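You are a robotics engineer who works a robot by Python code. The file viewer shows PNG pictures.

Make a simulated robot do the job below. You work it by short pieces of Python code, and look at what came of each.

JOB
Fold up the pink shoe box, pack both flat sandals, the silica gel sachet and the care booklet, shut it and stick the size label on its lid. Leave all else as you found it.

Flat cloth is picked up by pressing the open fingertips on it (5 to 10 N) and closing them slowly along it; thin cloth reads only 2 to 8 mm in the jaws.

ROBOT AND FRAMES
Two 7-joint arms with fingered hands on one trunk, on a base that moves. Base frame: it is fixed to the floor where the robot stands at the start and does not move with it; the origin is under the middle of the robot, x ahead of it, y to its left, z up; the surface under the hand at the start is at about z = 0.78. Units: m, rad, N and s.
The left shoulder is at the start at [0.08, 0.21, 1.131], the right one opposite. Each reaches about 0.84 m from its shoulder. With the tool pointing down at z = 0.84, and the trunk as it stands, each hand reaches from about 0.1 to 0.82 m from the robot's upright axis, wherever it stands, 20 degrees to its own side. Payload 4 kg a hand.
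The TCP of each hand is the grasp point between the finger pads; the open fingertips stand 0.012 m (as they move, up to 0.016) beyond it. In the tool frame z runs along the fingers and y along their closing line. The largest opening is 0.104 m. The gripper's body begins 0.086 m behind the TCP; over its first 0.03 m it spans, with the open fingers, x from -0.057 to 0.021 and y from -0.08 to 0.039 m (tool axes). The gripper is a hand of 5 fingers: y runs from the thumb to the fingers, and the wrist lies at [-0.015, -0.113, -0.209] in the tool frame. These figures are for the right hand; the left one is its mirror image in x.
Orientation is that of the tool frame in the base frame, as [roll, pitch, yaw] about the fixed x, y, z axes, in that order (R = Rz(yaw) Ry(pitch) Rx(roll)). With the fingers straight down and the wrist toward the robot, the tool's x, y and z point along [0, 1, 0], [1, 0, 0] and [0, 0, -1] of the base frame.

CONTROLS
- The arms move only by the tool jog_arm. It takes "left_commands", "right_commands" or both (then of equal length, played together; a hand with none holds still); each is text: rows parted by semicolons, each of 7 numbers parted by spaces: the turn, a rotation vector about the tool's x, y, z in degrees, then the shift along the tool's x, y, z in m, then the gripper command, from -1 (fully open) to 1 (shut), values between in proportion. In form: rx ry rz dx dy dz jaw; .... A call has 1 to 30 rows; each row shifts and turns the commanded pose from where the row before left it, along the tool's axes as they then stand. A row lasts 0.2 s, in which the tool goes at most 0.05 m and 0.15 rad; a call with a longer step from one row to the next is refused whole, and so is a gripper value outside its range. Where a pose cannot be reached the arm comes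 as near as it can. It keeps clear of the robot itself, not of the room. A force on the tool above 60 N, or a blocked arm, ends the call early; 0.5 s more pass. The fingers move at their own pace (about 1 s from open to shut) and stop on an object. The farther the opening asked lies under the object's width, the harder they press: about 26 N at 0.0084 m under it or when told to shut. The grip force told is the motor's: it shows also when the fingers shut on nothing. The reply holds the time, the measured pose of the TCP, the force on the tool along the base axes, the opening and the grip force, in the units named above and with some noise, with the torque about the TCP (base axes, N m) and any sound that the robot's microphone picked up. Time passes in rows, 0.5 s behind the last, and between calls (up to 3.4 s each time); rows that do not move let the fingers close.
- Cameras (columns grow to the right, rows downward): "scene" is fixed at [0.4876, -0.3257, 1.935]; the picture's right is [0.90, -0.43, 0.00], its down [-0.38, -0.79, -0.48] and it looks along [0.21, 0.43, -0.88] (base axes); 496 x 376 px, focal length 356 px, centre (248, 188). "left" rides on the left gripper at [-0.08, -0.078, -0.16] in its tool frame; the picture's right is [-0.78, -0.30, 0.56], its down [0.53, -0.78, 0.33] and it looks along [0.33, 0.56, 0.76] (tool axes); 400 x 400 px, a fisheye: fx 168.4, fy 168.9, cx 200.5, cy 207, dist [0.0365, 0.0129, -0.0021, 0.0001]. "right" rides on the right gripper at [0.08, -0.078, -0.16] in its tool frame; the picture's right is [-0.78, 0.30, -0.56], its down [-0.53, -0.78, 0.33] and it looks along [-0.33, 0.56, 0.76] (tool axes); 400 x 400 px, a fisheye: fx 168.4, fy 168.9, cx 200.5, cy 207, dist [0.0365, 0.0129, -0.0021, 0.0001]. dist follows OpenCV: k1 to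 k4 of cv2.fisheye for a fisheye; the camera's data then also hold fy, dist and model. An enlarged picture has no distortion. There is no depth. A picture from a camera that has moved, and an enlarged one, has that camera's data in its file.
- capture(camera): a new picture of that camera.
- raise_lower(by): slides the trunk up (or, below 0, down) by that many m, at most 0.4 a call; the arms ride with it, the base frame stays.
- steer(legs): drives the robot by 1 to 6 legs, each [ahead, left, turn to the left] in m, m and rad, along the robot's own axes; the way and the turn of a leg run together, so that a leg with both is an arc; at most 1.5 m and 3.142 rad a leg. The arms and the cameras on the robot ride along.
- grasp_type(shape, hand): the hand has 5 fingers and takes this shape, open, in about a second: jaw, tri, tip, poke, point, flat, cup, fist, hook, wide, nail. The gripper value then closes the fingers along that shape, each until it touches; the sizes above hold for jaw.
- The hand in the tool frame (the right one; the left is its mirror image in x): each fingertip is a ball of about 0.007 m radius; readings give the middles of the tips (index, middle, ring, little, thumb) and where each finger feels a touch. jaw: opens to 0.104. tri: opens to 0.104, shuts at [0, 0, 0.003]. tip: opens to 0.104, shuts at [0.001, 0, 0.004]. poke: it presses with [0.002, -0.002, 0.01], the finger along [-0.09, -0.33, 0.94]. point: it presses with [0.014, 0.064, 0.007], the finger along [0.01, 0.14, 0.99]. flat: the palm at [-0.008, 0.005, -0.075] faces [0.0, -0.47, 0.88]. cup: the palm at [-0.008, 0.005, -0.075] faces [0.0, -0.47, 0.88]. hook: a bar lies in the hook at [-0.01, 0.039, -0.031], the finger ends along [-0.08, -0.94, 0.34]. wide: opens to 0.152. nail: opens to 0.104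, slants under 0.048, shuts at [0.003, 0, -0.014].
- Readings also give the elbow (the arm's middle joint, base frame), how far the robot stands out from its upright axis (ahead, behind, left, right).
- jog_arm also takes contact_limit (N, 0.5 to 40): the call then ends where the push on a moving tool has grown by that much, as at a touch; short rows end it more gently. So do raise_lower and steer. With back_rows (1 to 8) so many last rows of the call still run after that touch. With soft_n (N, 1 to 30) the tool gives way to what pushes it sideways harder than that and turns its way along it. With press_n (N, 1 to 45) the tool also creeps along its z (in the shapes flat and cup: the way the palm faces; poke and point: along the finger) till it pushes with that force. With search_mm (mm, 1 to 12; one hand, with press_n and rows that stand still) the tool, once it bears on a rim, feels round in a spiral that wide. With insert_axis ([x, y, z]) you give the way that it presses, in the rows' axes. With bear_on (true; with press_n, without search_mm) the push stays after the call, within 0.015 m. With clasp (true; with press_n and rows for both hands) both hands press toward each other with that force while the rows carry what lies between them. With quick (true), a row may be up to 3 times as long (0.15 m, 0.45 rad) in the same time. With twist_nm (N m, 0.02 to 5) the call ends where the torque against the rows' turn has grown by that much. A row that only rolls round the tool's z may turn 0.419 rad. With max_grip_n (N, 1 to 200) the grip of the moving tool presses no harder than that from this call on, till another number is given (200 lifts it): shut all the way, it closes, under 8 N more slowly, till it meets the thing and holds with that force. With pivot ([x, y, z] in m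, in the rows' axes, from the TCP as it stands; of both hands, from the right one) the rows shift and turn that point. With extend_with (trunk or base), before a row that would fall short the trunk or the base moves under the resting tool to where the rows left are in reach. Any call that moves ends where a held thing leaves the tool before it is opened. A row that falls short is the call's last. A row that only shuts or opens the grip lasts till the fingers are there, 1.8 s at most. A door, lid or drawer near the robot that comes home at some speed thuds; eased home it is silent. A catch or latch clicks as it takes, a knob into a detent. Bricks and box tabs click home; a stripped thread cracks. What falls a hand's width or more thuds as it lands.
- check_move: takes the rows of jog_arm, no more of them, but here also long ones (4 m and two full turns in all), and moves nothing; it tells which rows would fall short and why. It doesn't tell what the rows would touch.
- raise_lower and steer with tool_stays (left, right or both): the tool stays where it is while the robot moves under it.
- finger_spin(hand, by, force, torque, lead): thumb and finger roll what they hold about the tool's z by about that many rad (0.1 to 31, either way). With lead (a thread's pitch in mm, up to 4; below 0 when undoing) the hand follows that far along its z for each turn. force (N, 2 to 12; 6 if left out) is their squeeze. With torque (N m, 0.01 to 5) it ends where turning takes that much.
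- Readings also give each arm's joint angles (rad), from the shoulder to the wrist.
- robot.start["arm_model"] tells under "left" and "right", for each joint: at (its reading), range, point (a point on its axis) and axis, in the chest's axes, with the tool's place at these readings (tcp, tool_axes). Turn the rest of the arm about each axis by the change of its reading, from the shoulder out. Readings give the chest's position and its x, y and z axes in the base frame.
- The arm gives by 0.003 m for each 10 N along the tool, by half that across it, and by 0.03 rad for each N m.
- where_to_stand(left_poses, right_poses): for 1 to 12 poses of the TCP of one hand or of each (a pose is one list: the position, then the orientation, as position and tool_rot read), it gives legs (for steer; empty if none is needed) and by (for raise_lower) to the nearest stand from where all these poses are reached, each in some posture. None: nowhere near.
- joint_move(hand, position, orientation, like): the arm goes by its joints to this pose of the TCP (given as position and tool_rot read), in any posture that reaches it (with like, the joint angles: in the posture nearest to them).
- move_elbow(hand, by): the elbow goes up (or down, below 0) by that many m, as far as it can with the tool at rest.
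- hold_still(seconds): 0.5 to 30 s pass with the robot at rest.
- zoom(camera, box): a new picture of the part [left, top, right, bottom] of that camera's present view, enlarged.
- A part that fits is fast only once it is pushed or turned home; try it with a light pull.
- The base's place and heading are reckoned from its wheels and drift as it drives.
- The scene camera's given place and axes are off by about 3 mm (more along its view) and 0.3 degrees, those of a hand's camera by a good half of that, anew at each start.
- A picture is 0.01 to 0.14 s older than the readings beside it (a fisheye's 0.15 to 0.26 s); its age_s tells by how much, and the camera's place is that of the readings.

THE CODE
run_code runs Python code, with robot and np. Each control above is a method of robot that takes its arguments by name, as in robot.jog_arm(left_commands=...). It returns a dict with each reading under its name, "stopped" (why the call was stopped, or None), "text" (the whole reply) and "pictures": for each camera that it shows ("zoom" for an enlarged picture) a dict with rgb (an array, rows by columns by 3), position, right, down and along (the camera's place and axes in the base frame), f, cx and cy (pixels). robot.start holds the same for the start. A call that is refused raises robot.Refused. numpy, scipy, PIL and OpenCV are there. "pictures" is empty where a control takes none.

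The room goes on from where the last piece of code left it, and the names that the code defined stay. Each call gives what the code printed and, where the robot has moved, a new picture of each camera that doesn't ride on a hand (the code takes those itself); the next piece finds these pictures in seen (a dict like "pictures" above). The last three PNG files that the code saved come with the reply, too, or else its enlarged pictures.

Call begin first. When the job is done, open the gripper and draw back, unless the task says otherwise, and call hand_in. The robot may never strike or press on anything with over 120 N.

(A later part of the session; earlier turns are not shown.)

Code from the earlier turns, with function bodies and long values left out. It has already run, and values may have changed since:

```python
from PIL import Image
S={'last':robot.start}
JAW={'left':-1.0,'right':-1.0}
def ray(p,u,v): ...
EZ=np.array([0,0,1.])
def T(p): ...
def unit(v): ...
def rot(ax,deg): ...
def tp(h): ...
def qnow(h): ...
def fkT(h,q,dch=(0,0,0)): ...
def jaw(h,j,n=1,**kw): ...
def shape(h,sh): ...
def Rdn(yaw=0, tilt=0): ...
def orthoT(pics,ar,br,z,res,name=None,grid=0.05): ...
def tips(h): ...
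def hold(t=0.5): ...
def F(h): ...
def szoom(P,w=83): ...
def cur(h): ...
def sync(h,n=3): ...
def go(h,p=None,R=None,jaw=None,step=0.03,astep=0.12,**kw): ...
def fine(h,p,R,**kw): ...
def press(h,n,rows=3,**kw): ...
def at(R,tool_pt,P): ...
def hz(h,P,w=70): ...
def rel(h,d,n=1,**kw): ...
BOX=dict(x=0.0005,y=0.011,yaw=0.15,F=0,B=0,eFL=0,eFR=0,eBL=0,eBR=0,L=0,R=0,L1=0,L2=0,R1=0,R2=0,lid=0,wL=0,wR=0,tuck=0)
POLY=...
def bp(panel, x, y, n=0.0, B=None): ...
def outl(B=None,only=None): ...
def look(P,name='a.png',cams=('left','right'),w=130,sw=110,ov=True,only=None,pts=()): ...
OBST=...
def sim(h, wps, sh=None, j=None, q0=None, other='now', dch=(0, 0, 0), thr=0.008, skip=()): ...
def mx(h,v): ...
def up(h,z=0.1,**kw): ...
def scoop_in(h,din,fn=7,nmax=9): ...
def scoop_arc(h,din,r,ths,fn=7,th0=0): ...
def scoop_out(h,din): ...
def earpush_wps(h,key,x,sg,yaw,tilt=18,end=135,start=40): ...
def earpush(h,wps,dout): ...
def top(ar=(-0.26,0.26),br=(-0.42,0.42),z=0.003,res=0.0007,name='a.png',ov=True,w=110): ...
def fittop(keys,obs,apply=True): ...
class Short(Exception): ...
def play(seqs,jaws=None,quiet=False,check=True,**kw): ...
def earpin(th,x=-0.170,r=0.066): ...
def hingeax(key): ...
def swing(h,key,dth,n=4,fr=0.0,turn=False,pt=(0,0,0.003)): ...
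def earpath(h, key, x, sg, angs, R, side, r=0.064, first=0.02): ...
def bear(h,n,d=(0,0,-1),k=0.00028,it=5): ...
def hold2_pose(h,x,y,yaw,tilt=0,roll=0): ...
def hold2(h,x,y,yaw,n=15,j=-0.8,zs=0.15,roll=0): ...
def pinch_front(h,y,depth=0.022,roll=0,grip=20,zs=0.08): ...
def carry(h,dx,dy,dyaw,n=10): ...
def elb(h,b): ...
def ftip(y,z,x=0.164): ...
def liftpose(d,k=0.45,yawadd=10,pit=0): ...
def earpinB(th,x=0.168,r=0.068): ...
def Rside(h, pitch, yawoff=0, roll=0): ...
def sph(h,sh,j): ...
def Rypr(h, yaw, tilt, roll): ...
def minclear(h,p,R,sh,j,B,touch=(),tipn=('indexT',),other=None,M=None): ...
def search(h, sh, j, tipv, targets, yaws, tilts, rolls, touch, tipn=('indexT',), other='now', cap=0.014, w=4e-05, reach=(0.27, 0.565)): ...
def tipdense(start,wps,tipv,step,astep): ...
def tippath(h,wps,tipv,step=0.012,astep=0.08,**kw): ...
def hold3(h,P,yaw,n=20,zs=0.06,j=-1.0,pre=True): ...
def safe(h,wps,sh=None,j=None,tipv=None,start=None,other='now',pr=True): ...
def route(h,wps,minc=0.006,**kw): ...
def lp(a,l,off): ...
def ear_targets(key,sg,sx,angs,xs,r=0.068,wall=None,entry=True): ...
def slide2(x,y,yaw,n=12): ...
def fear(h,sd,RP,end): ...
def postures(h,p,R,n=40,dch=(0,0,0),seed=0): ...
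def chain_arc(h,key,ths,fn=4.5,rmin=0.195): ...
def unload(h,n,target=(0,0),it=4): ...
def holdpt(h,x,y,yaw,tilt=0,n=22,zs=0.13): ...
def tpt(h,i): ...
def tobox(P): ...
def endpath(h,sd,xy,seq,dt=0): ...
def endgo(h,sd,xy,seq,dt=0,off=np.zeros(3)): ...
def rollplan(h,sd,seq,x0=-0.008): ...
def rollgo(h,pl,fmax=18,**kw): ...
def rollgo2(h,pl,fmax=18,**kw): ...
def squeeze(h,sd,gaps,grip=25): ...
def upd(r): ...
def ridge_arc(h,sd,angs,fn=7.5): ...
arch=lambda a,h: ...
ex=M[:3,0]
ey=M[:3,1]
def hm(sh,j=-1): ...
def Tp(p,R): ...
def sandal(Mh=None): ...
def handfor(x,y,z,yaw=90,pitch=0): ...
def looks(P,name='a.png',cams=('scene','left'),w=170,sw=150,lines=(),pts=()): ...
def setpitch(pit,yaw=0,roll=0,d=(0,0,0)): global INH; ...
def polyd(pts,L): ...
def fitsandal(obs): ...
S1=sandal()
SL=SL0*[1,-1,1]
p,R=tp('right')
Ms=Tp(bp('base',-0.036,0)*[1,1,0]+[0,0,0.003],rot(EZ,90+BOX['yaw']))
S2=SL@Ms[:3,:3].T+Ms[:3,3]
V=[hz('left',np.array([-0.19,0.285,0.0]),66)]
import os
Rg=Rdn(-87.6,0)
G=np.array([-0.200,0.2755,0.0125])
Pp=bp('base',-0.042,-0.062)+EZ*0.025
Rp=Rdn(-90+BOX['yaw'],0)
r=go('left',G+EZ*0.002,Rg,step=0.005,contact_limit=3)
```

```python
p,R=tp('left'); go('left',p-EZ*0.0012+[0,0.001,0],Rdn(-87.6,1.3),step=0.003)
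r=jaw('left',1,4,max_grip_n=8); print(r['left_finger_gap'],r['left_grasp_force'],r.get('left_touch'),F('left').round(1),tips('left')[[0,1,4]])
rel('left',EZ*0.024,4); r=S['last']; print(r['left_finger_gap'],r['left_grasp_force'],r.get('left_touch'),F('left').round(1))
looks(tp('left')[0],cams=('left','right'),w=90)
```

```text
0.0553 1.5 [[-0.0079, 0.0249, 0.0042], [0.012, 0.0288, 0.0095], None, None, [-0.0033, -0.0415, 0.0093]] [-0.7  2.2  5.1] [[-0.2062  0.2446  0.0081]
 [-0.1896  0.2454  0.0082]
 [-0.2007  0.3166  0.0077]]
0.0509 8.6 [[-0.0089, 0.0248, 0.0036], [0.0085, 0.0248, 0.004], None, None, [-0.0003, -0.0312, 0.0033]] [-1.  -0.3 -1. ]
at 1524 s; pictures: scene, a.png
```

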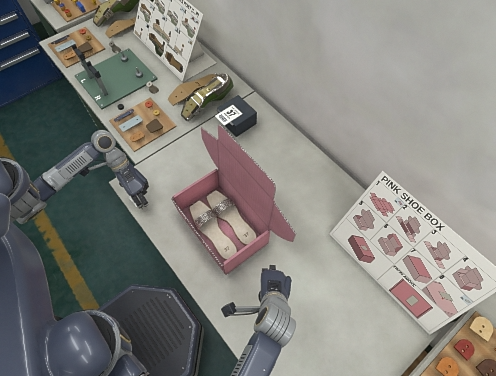

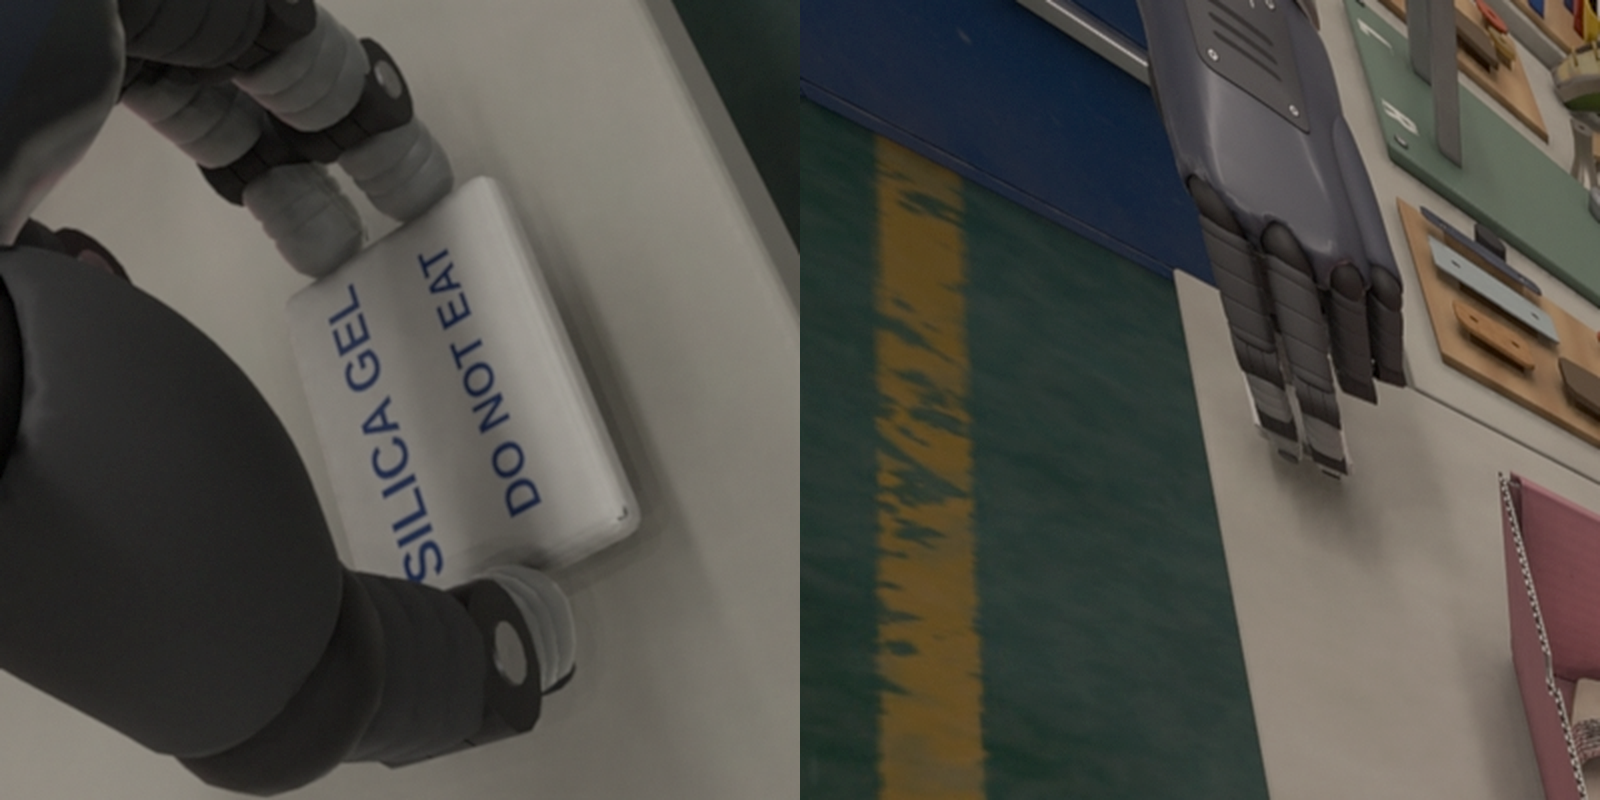

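```python
Pp=bp('base',-0.040,-0.066)*[1,1,0]+EZ*0.027; Rp=Rdn(-90+BOX['yaw'],1.3)
p,R=tp('left')
route('left',[(p*[1,1,0]+[0.02,0,0.17],R),(Pp+EZ*0.14,Rp)],step=0.02,astep=0.07)
r=S['last']; print(r['left_finger_gap'],r.get('left_touch'))
if r['left_finger_gap']>0.04:
    route('left',[(Pp+EZ*0.02,Rp)],step=0.015); sync('left'); go('left',Pp+EZ*0.012,Rp,step=0.006)
    r=go('left',Pp-EZ*0.002,Rp,step=0.003,contact_limit=2.5); print(tobox(tp('left')[0]),F('left').round(1))
    r=jaw('left',-0.3,3); print(r.get('left_touch'))
    p,R=tp('left'); route('left',[(p+EZ*0.02,R),(p+EZ*0.15,R),(np.array([-0.08,0.26,0.2]),Rdn(-80,0))],step=0.025)
looks(bp('base',0,0)+EZ*0.04,cams=('scene','left'),w=150,sw=130)
```

```text
clear: ['34 table/indexT', '47 F/indexT']
0.0504 [[-0.0089, 0.0251, 0.0041], [0.0085, 0.0246, 0.0034], None, None, [-0.0001, -0.0312, 0.0041]]
clear: ['32 R2/middleP']
   ## t=1536.4 stopped in row 5 (left hand): the force on the tool changed by as much as was asked; the commanded pose now lies on the row's line, as far along as the tool got
[-0.04   -0.065   0.0303] [-0.6  0.2  0.7]
None
clear: ['14 R2/middleP', '14 R2/middleP', '69 L1/thumbT']
at 1543 s; pictures: scene, a.png
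```

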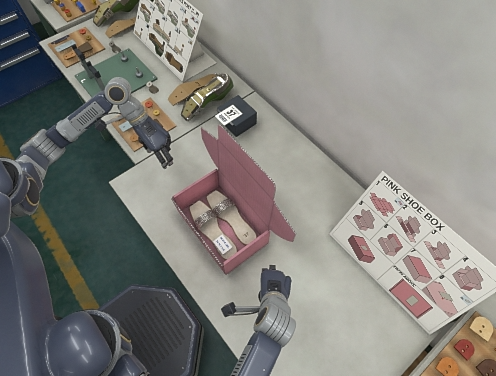

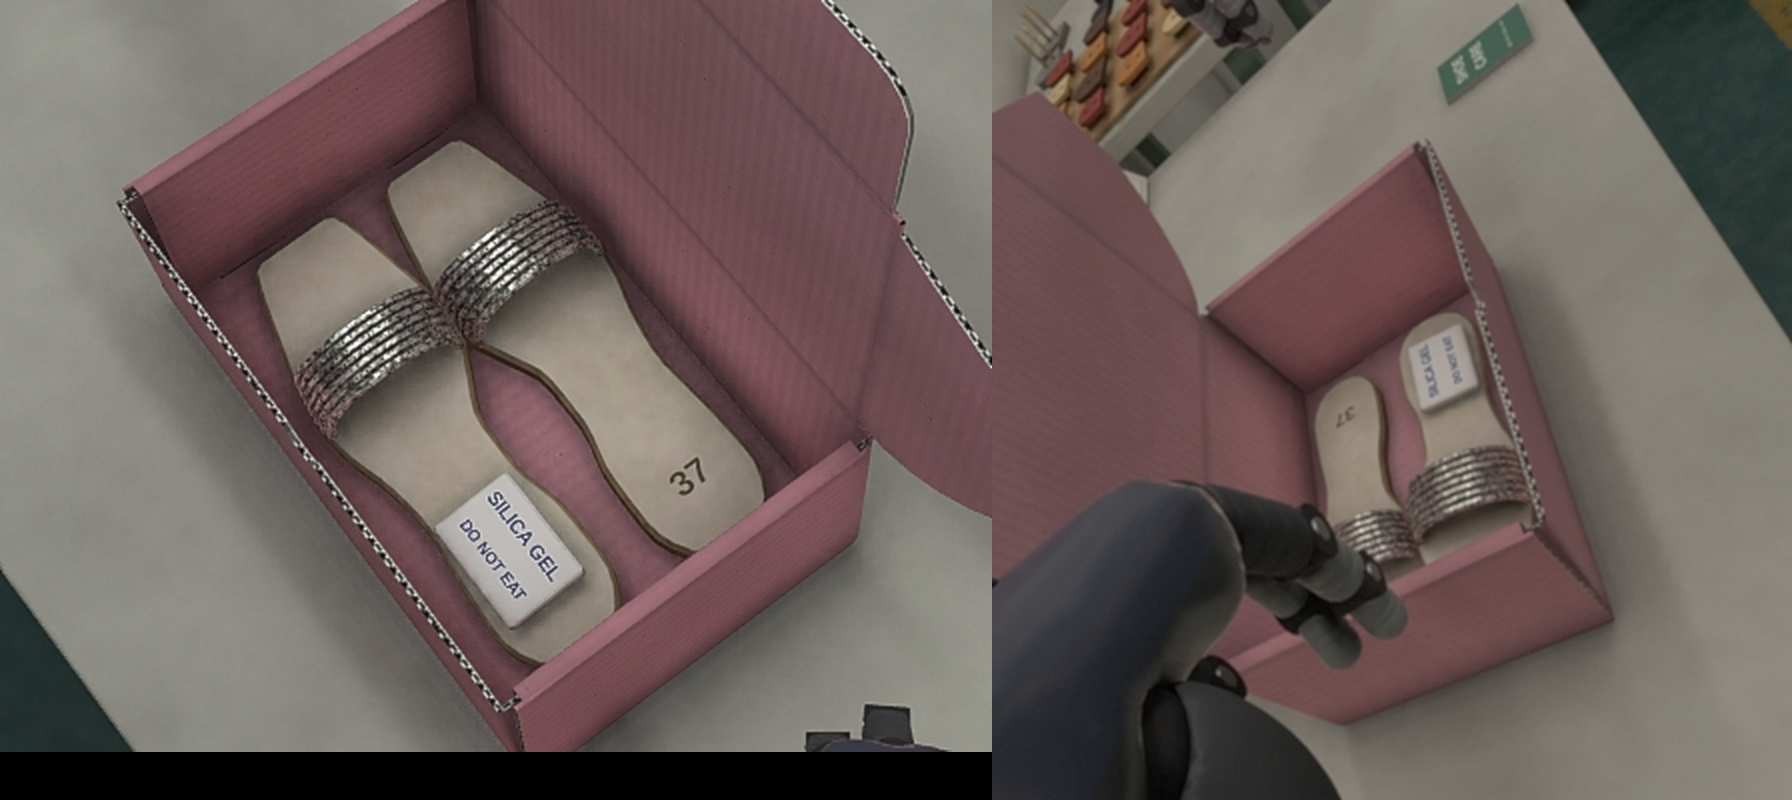

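```python
OBST.pop('booklet',None)
Rg=Rdn(87.1,1.3); G=np.array([-0.1708,-0.3707,0.0125]); JAW['right']=-0.4
Pp=bp('base',0.02,-0.028)*[1,1,0]+EZ*0.027; Rp=Rdn(90+BOX['yaw'],1.3)
sim('right',[(G+EZ*0.05,Rg),(G,Rg),(G+EZ*0.17,Rg),(Pp+EZ*0.15,Rp),(Pp,Rp)],'tri',-0.3,thr=0.02)
route('right',[(G+EZ*0.15,Rg),(G+EZ*0.07,Rg)]); fine('right',G+EZ*0.02,Rg,step=0.015)
r=go('right',G+EZ*0.002,Rg,step=0.005,contact_limit=3); press('right',2.0,rows=4)
print(tp('right')[0],F('right').round(1),tips('right')[[0,1,4]],S['last'].get('right_touch'))
looks(G,cams=('right',),w=110)
```

```text
[-0.171 -0.371  0.062]  q [ 1.6  1.1 -1.7  1.4  1.8 -1.4 -1.7]  []
[-0.171 -0.371  0.012]  q [ 1.5  1.  -1.7  1.3  1.8 -1.4 -1.8]  ['table/thumbT 3']
[-0.171 -0.371  0.183]  q [ 1.6  1.3 -1.5  1.5  2.  -1.6 -1.5]  []
[-0.006 -0.016  0.177]  q [ 0.5  1.2 -1.3  1.3  1.7 -1.2 -0.9]  []
[-0.006 -0.016  0.027]  q [ 0.4  1.  -1.3  1.   1.5 -1.1 -1.1]  ['base/thumbT 14', 'B/palm 16', 'lid/palm 15', 'table/thumbT 17']
clear: ['109 wR/middleP', '73 table/thumbT']
  !! right off by [-0.0016 -0.0038  0.0031] 0.007 F [ 0.  -0.7 -0.2]
[-0.172  -0.3708  0.0114] [0.8 0.4 1.1] [[-0.1785 -0.3266  0.0088]
 [-0.1604 -0.3283  0.0085]
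 [-0.1743 -0.4159  0.0086]] [None, None, None, None, [0.0035, -0.0506, 0.011]]
at 1551 s; pictures: scene, a.png
```

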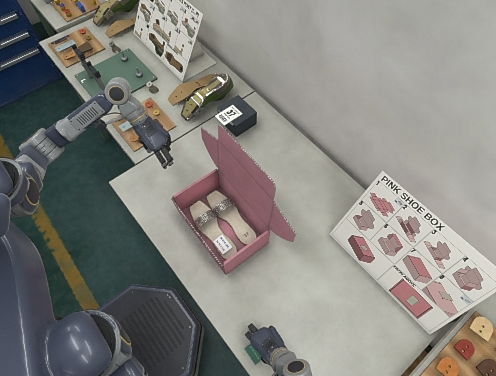

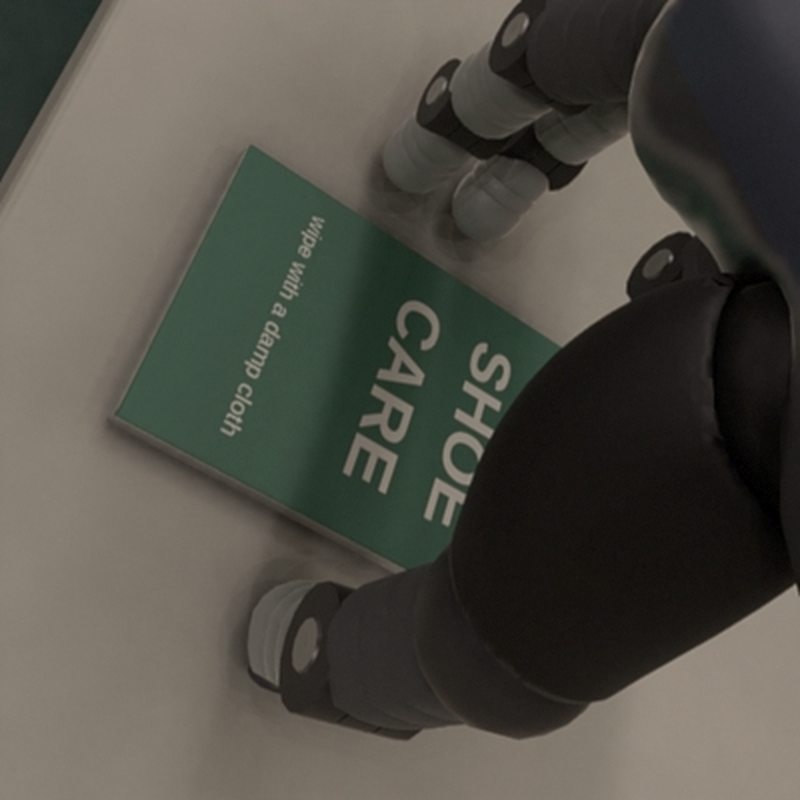

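```python
r=jaw('right',1,6,max_grip_n=8); print(r['right_finger_gap'],r['right_grasp_force'],r.get('right_touch'),F('right').round(1),tips('right')[[0,1,4]])
rel('right',EZ*0.004,2); r=S['last']; print(r['right_finger_gap'],r['right_grasp_force'],r.get('right_touch'))
rel('right',EZ*0.016,3); r=S['last']; print(r['right_finger_gap'],r['right_grasp_force'],r.get('right_touch'),F('right').round(1))
looks(tp('right')[0],cams=('right','left'),w=90)
```

```text
0.0475 4.7 [[0.0091, 0.0249, 0.0083], [-0.0082, 0.0246, 0.0083], None, None, [0.0014, -0.0332, 0.0072]] [ 0.3 -0.7  5.3] [[-0.1774 -0.3441  0.0092]
 [-0.1605 -0.345   0.0094]
 [-0.1723 -0.4076  0.0098]]
0.0401 7.9 [[0.0112, 0.0243, 0.0111], [-0.0053, 0.0243, 0.0113], None, None, [-0.0037, -0.0297, 0.0095]]
0.0396 7.9 [[0.0121, 0.0244, 0.0116], [-0.0059, 0.0251, 0.0107], None, None, [-0.0038, -0.0304, 0.0091]] [ 1.   1.  -0.2]
at 1555 s; pictures: scene, a.png
```

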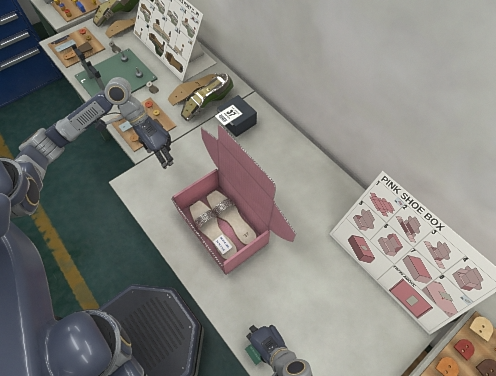

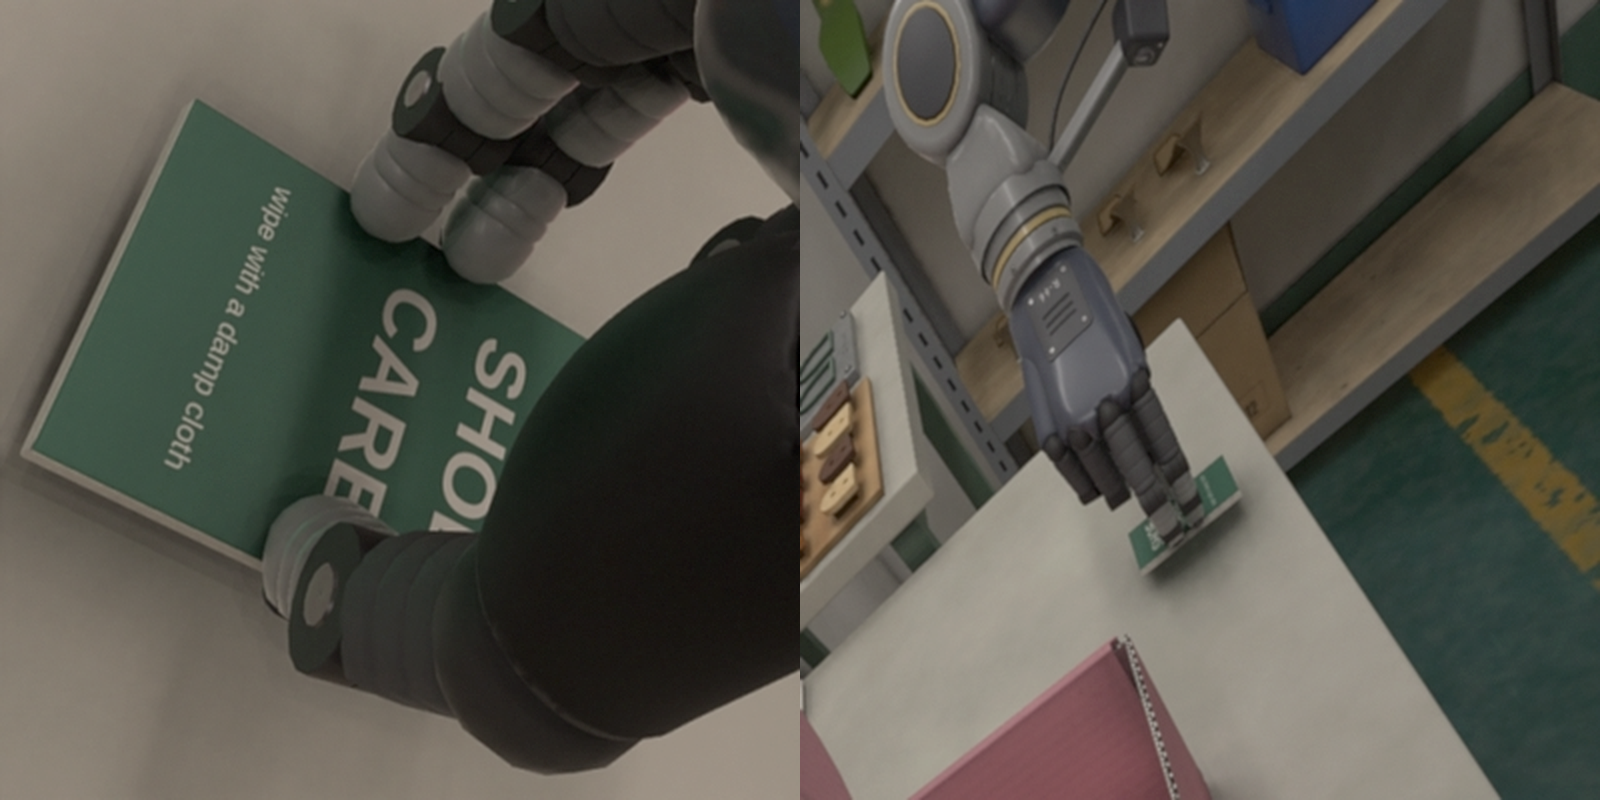

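```python
hold(2.0); r=S['last']; print(r['right_finger_gap'],r['right_grasp_force'],r.get('right_touch'))
if r['right_finger_gap']>0.0385:
    p,R=tp('right')
    route('right',[(np.array([-0.09,-0.27,0.04]),R),(np.array([-0.05,-0.24,0.145]),Rp),(Pp*[1,1,0]+[-0.01,0,0.145],Rp),(Pp+EZ*0.03,Rp)],step=0.014,astep=0.05)
    r=S['last']; print(r['right_finger_gap'],r['right_grasp_force'],r.get('right_touch'))
looks(bp('base',0,0)+EZ*0.04,cams=('scene','right'),w=150,sw=130)
```

```text
0.0396 8.2 [[0.0121, 0.0239, 0.0107], [-0.0046, 0.0253, 0.0108], None, None, [-0.0043, -0.03, 0.0103]]
clear: ['19 table/indexT', '40 table/indexT', '22 R1/indexT', '16 lid/palm']
0.0396 8.0 [[0.0128, 0.0238, 0.0099], [-0.0048, 0.0252, 0.0109], None, None, [-0.005, -0.0291, 0.0109]]
at 1567 s; pictures: scene, a.png
```

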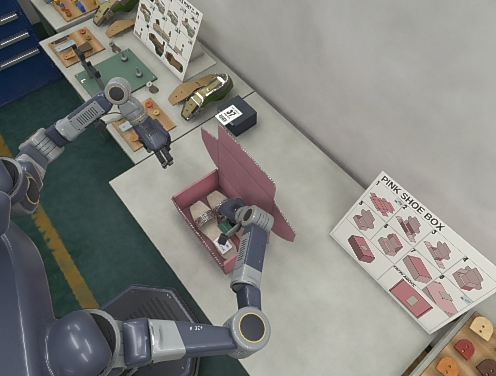

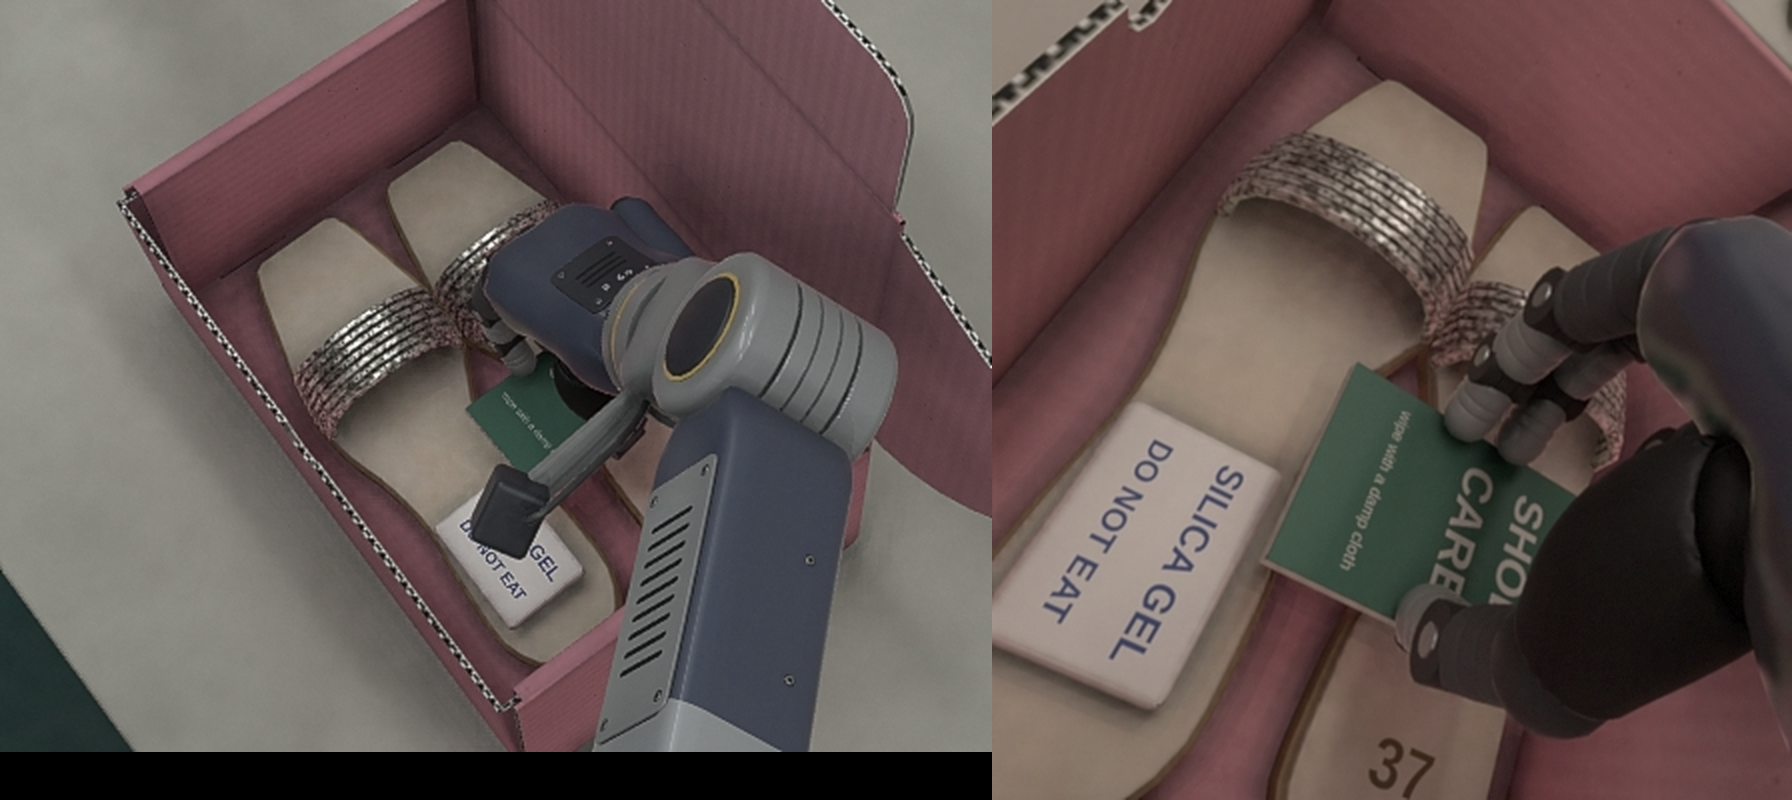

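```python
sync('right'); go('right',Pp+EZ*0.014+ex*0.002,Rp,step=0.006)
r=go('right',Pp+ex*0.002+EZ*0.001,Rp,step=0.003,contact_limit=2.5); print(tobox(tp('right')[0]),F('right').round(1))
r=jaw('right',-0.25,3); print(r.get('right_touch'))
p,R=tp('right'); route('right',[(p+EZ*0.02,R),(p+EZ*0.15-ex*0.02,R),(np.array([0.035,-0.03,0.2])-[0.06,0.1,0],Rdn(80,-10))],step=0.025)
V=[hz('right',bp('base',0,y),110) for y in (-0.08,0.08)]; print(T(V[0]['position']))
orthoT(V,(-0.14,0.09),(-0.15,0.18),0.0155,0.0003,'b.png')
route('right',[(np.array([-0.08,-0.28,0.2]),Rdn(60,0))])
looks(bp('base',0,0)+EZ*0.04,cams=('scene','left'),w=150,sw=130,lines=outl(only=('base','F','L2','R2')))
```

```text
## t=1570.6 stopped in row 5 (right hand): the force on the tool changed by as much as was asked; the commanded pose now lies on the row's line, as far along as the tool got
[ 0.0237 -0.0269  0.0343] [ 0.6  0.9 -0.5]
[None, [-0.0098, 0.0574, -0.0048], None, None, None]
clear: ['12 lid/palm', '15 lid/palm', '36 lid/palm']
[-0.1163 -0.1642  0.3724]
clear: ['39 tuck/palm']
at 1577 s; pictures: scene, b.png, a.png
```

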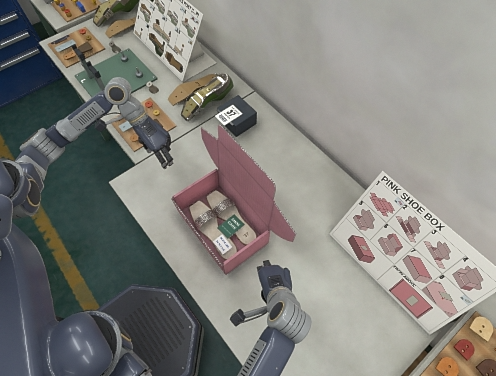

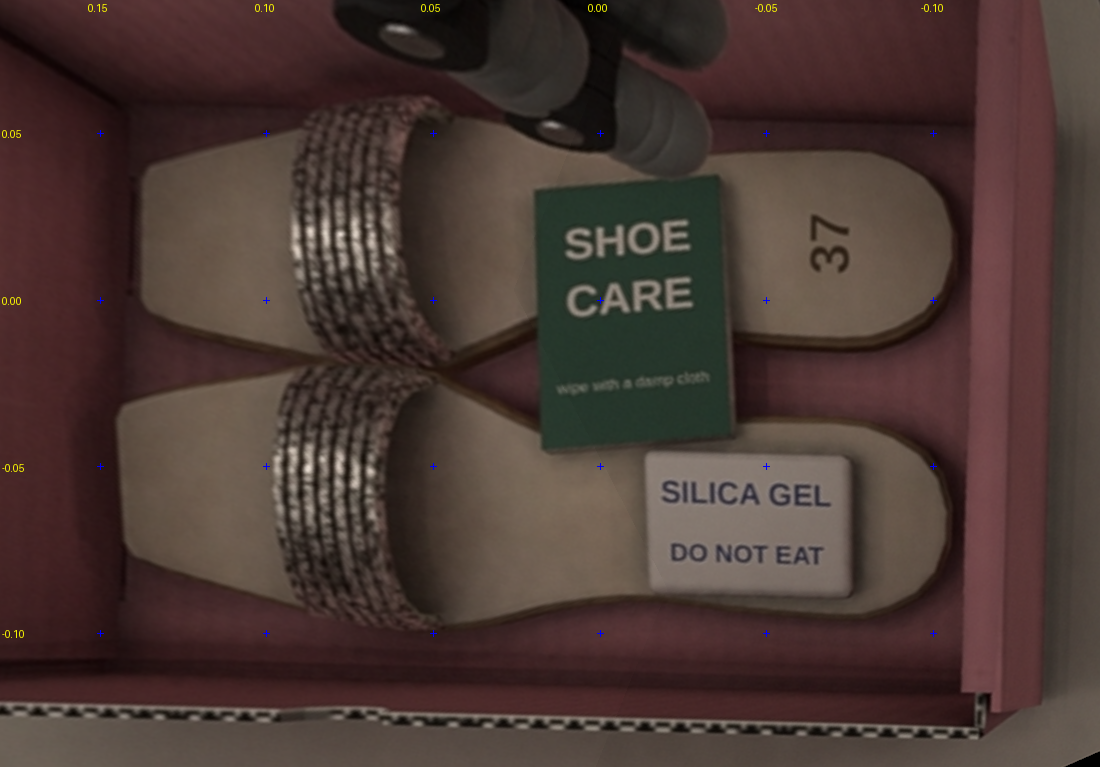

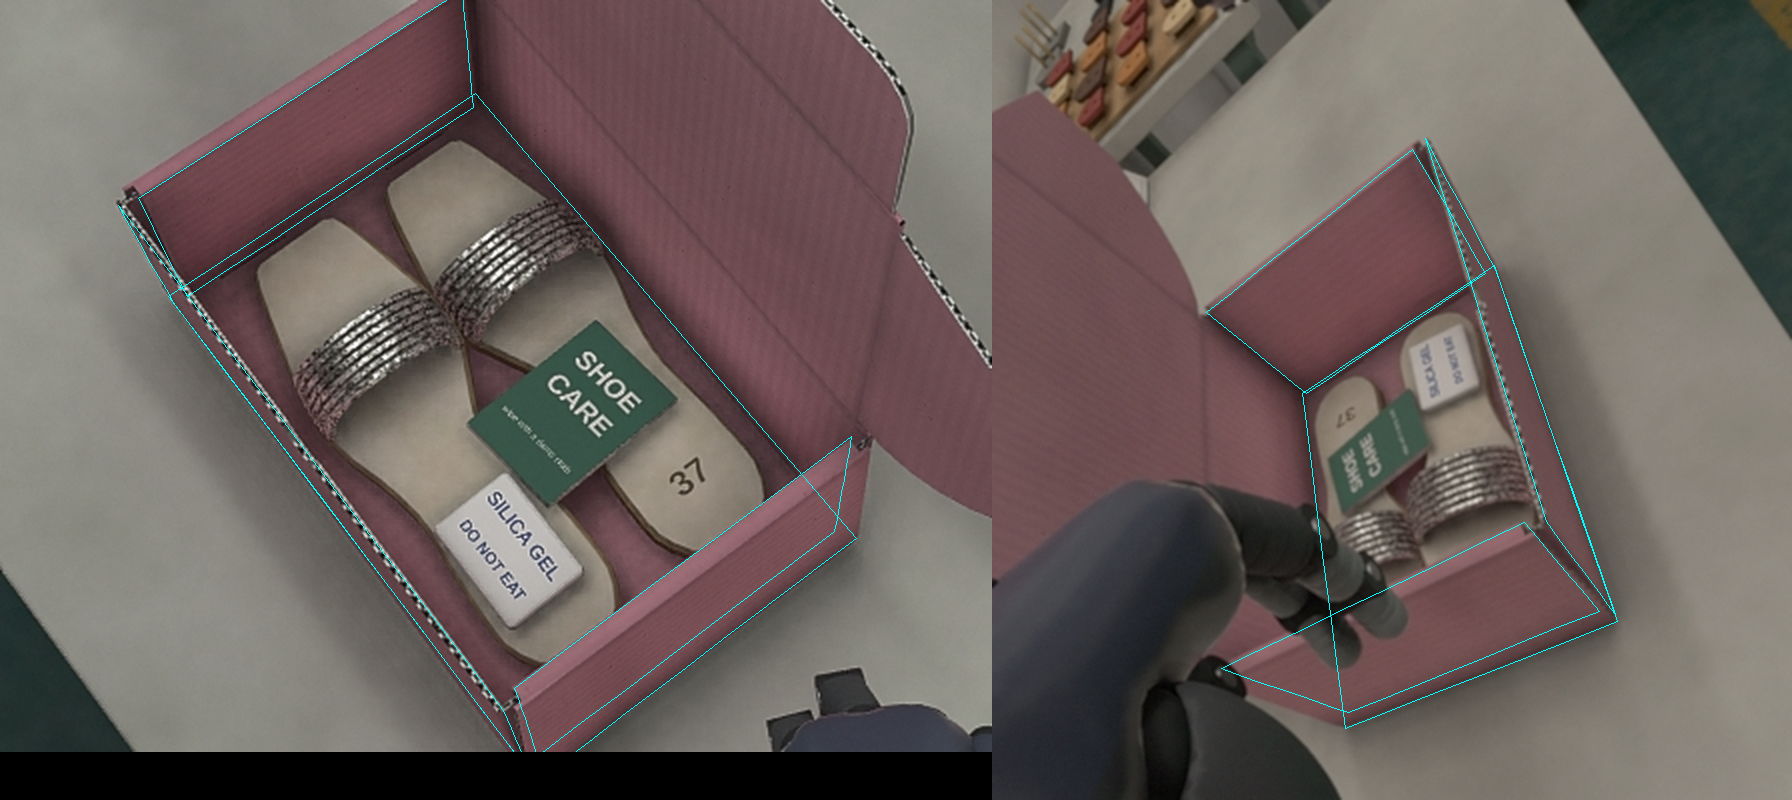

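```python
def tri2(rays):
    A=np.zeros((3,3));b=np.zeros(3)
    for o,d in rays:
        d=unit(d); M_=np.eye(3)-np.outer(d,d); A+=M_; b+=M_@o
    return np.linalg.solve(A,b)
def rayT(p,U,V_,off=0):
    o,d=ray(p,(U-off)/2,V_/2); return T(o),T(o+d)-T(o)
c=T(V[0]['position']); ps=S['pics']['scene']
for nm,o_,uv in [('s2 toe back',(-0.0315,0.1445),(331,216)),('s2 toe front',(-0.076,0.1415),(257,268)),('s1 toe back',(0.040,0.137),(458,140)),('s1 toe front',(-0.003,0.137),(388,186))]:
    print(nm,tobox(tri2([(c,np.array([*o_,0.0155])-c),rayT(ps,*uv)])))
```

```text
s2 toe back [-0.0102  0.1232  0.0253]
s2 toe front [-0.0524  0.1241  0.0202]
s1 toe back [0.0627 0.1237 0.0173]
s1 toe front [0.0217 0.1253 0.0145]
at 1577 s; pictures: none, as the robot has not moved
```

```python
print(POLY['wR'],POLY['tuck'],POLY['lid'],BOX)
print(fkT('right',qnow('right'))[2][1],fkT('left',qnow('left'))[2][1])
PJ=np.array([0,0,0.003])
def tuckpath(seq,y=-0.01,r=0.056):
    out=[]
    for th,lam,tilt in seq:
        ch=dict(tuck=th,lid=lam); B=dict(BOX); B.update(ch); R=Rdn(BOX['yaw'],tilt)
        out.append((at(R,PJ,bp('tuck',0.3725+r,y,0,B)),R,ch))
    return out
seqT=[(0,-1,0),(5,-1,25),(15,-3,35),(30,-6,42),(50,-10,52),(70,-12,62),(85,-14,70),(100,-15,76)]
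for dz in (0.1,0.18):
    print(dz); q=sim('right',tuckpath(seqT),'jaw',1,other=None,dch=(0,0,dz),thr=0.03,skip=('tuck',))
print([ (j['range']) for j in robot.start['arm_model']['right']['joints']] if 'joints' in robot.start['arm_model']['right'] else robot.start['arm_model']['right'])
```

```text
[(0.2005, -0.135), (0.205, -0.157), (0.22, -0.186), (0.245, -0.212), (0.275, -0.235), (0.332, -0.235), (0.368, -0.135)] [(0.3725, -0.131), (0.435, -0.131), (0.448, -0.126), (0.453, -0.113), (0.453, 0.113), (0.448, 0.126), (0.435, 0.131), (0.3725, 0.131)] [(0.1985, -0.135), (0.3725, -0.135), (0.3725, 0.135), (0.1985, 0.135)] {'x': np.float64(-0.0253), 'y': np.float64(0.0127), 'yaw': np.float64(-1.1873), 'F': np.float64(86.8159), 'B': np.float64(87.8692), 'eFL': 90, 'eFR': 90, 'eBL': 90, 'eBR': 90, 'L': 90, 'R': 90, 'L1': 90, 'L2': 90, 'R1': 90, 'R2': 90, 'lid': np.float64(-1.2565), 'wL': 0, 'wR': 0, 'tuck': 0}
[-0.4466 -0.2061  0.4344] [-0.4488  0.2138  0.4351]
0.1
[0.081 0.001 0.343] {'tuck': 0, 'lid': -1} q [ 0.2  1.5 -1.4  1.3  0.9 -1.4  1.1]  []
[0.074 0.001 0.343] {'tuck': 5, 'lid': -1} q [ 0.3  1.4 -1.6  1.6  0.3 -1.4  1.5]  []
[0.072 0.001 0.341] {'tuck': 15, 'lid': -3} q [ 0.3  1.3 -1.6  1.7  0.  -1.4  1.6]  []
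[0.07  0.001 0.337] {'tuck': 30, 'lid': -6} q [ 0.3  1.2 -1.7  1.7 -0.2 -1.4  1.6]  []
[0.068 0.001 0.327] {'tuck': 50, 'lid': -10} q [ 0.3  1.  -1.7  1.6 -0.6 -1.4  1.6]  []
[0.062 0.001 0.312] {'tuck': 70, 'lid': -12} q [ 0.4  0.8 -1.7  1.5 -0.9 -1.3  1.7]  []
[0.061 0.001 0.299] {'tuck': 85, 'lid': -14} q [ 0.4  0.7 -1.7  1.4 -1.2 -1.3  1.9]  []
[0.061 0.001 0.284] {'tuck': 100, 'lid': -15} q [ 0.3  0.6 -1.6  1.3 -1.4 -1.3  2. ]  []
0.18
[0.081 0.001 0.343] {'tuck': 0, 'lid': -1} q [ 0.2  1.3 -1.5  1.3  0.7 -1.3  1.1]  []
[0.074 0.001 0.343] {'tuck': 5, 'lid': -1} q [ 0.3  1.2 -1.6  1.5  0.1 -1.3  1.5]  []
[0.072 0.001 0.341] {'tuck': 15, 'lid': -3} q [ 0.3  1.  -1.7  1.6 -0.2 -1.3  1.6]  []
[0.07  0.001 0.337] {'tuck': 30, 'lid': -6} q [ 0.3  0.9 -1.7  1.5 -0.5 -1.3  1.6]  []
[0.068 0.001 0.327] {'tuck': 50, 'lid': -10} q [ 0.3  0.8 -1.7  1.5 -0.8 -1.2  1.7]  []
[0.062 0.001 0.312] {'tuck': 70, 'lid': -12} q [ 0.3  0.6 -1.7  1.3 -1.2 -1.2  1.9]  []
[0.061 0.001 0.299] {'tuck': 85, 'lid': -14} q [ 0.3  0.6 -1.6  1.1 -1.4 -1.3  2.1]  []
[0.061 0.001 0.284] {'tuck': 100, 'lid': -15} q [ 0.1  0.5 -1.5  0.9 -1.6 -1.4  2.3]  []
{'at': [-0.18221, 1.13167, -0.5414, 1.42384, 0.1583, -1.90258, 0.67492], 'range': [[-1.8675, 1.8675], [-1.15192, 2.16421], [-2.56563, 2.56563], [0.03491, 2.56563], [-2.86234, 2.86234], [-2.00713, 2.00713], [-3.00197, 3.00197]], 'point': [[0.0774, -0.2118, 0.07], [0.0775, -0.2117, 0.0], [0.1577, -0.1968, -0.0381], [0.3396, -0.1737, -0.1425], [0.3602, -0.1187, -0.064], [0.44, 0.0016, 0.0802], [0.4823, 0.0017, 0.0244]], 'axis': [[0.0022, 0.0015, -1.0], [0.1813, -0.9834, -0.001], [0.891, 0.1647, -0.423], [0.3698, -0.8038, 0.466], [0.3909, 0.5897, 0.7068], [0.498, -0.7812, 0.3763], [0.6045, 0.0016, -0.7966]], 'slides': [False, False, False, False, False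, False, False], 'tcp': [0.5542, 0.017, -0.1286], 'tool_axes': [[-0.0004, 1.0, 0.0017], [1.0, 0.0004, 0.0034], [0.0034, 0.0017, -1.0]]}
at 1577 s; pictures: none, as the robot has not moved
```

```python
wp=tuckpath(seqT); q=sim('right',wp,'jaw',1,thr=0.03,skip=('tuck',))
shape('right','jaw'); JAW['right']=0.1
P,R=wp[0][:2]; R=Rdn(BOX['yaw'],8); P=at(R,PJ,P+wp[0][1]@PJ)
route('right',[(np.array([-0.06,-0.2,0.33]),Rdn(25,10)),(P+[-0.07,-0.03,0.06],R),(P+EZ*0.055,R)])
look(bp('tuck',0.42,0),cams=('scene','right'),sw=170,w=190)
```

```text
[0.081 0.001 0.343] {'tuck': 0, 'lid': -1} q [ 0.2  1.7 -1.4  1.2  1.1 -1.5  1. ]  []
[0.074 0.001 0.343] {'tuck': 5, 'lid': -1} q [ 0.3  1.6 -1.4  1.6  0.6 -1.5  1.4]  []
[0.072 0.001 0.341] {'tuck': 15, 'lid': -3} q [ 0.3  1.5 -1.5  1.7  0.3 -1.5  1.5]  []
[0.07  0.001 0.337] {'tuck': 30, 'lid': -6} q [ 0.3  1.5 -1.5  1.8  0.1 -1.5  1.5]  []
[0.068 0.001 0.327] {'tuck': 50, 'lid': -10} q [ 0.3  1.3 -1.6  1.8 -0.3 -1.5  1.6]  []
[0.062 0.001 0.312] {'tuck': 70, 'lid': -12} q [ 0.3  1.1 -1.7  1.7 -0.6 -1.5  1.6]  []
[0.061 0.001 0.299] {'tuck': 85, 'lid': -14} q [ 0.3  1.  -1.7  1.7 -0.9 -1.4  1.7]  []
[0.061 0.001 0.284] {'tuck': 100, 'lid': -15} q [ 0.4  0.8 -1.7  1.6 -1.2 -1.3  1.7]  []
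clear: ['93 wR/littleT', '50 tuck/indexT', '28 tuck/indexT']
at 1582 s; pictures: scene, a.png
```

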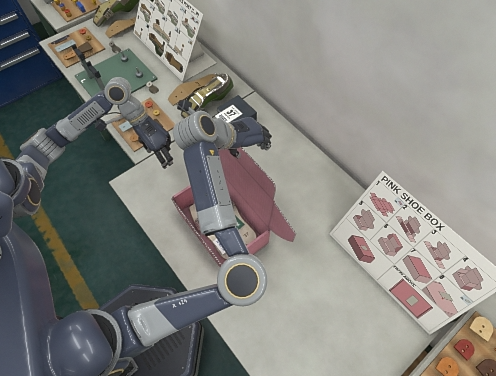

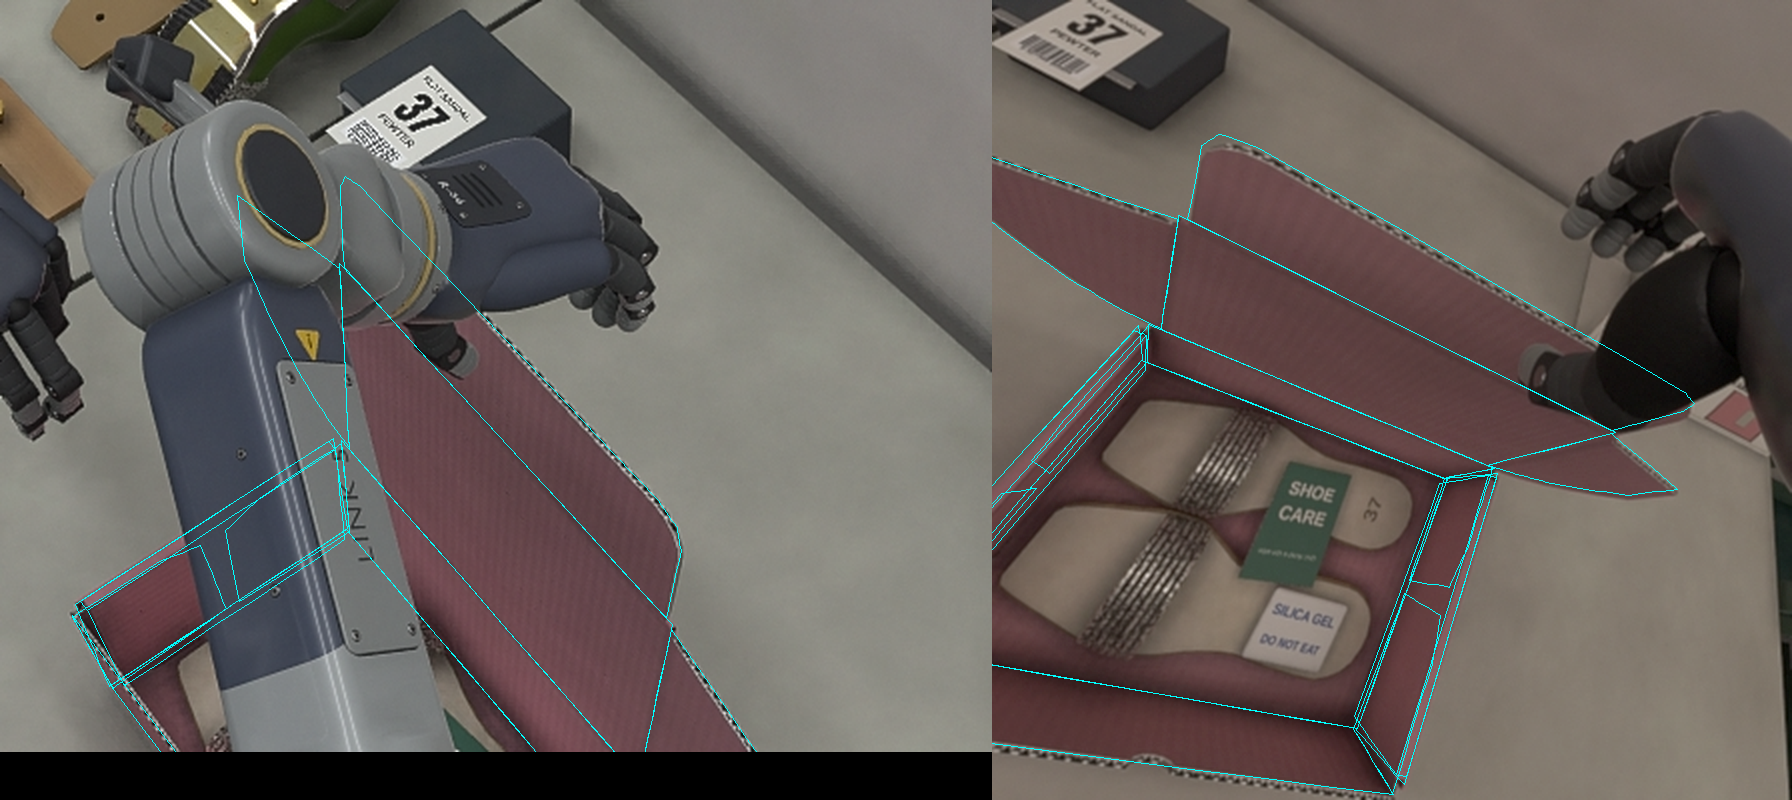

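```python
fine('right',P,R,step=0.012)
r=jaw('right',1,3,max_grip_n=26); print(r['right_finger_gap'],r['right_grasp_force'],r.get('right_touch'),F('right').round(1))
def tstep(w):
    tippath('right',[w[:2]],PJ,step=0.004,astep=0.06,quiet=True); r=S['last']; BOX.update(w[2])
    print(w[2],F('right').round(1),np.round(r['right_moment'],2),r['right_finger_gap'],[None if t is None else np.round(t,3).tolist() for t in r.get('right_touch') or []])
    return not r['stopped'] and np.linalg.norm(F('right'))<25
for w in tuckpath([(2,-1,18),(6,-1,28),(14,-3,36)]):
    if not tstep(w): break
look(bp('lid',0.33,0),cams=('scene','left'),sw=170,w=170)
```

```text
0.0001 25.8 [[0.0061, -0.0025, 0.0037], [-0.0105, -0.0019, 0.0008], [-0.0284, -0.002, 0.0007], [-0.0433, 0.0002, -0.0136], [0.001, -0.0052, 0.0044]] [-0.3  2.1  0.3]
{'tuck': 2, 'lid': -1} [-1.  -0.7 -0.6] [-0.05  0.2   0.11] 0.0001 [[0.006, -0.001, 0.003], [-0.011, -0.002, 0.001], [-0.028, -0.004, 0.0], [-0.044, -0.002, -0.013], [0.0, -0.005, 0.005]]
{'tuck': 6, 'lid': -1} [-1.3 -0.9  0.3] [-0.11  0.29  0.12] 0.0001 [[0.006, 0.004, -0.015], [-0.01, -0.002, 0.001], [-0.028, -0.002, -0.001], [-0.043, 0.0, -0.013], [-0.0, -0.005, 0.004]]
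{'tuck': 14, 'lid': -3} [-1.3  0.6 -0.3] [-0.18  0.35  0.  ] 0.0001 [[0.008, 0.004, -0.014], [-0.009, -0.002, 0.002], [-0.027, -0.003, -0.001], [-0.043, -0.002, -0.014], [0.0, -0.004, 0.004]]
at 1592 s; pictures: scene, a.png
```

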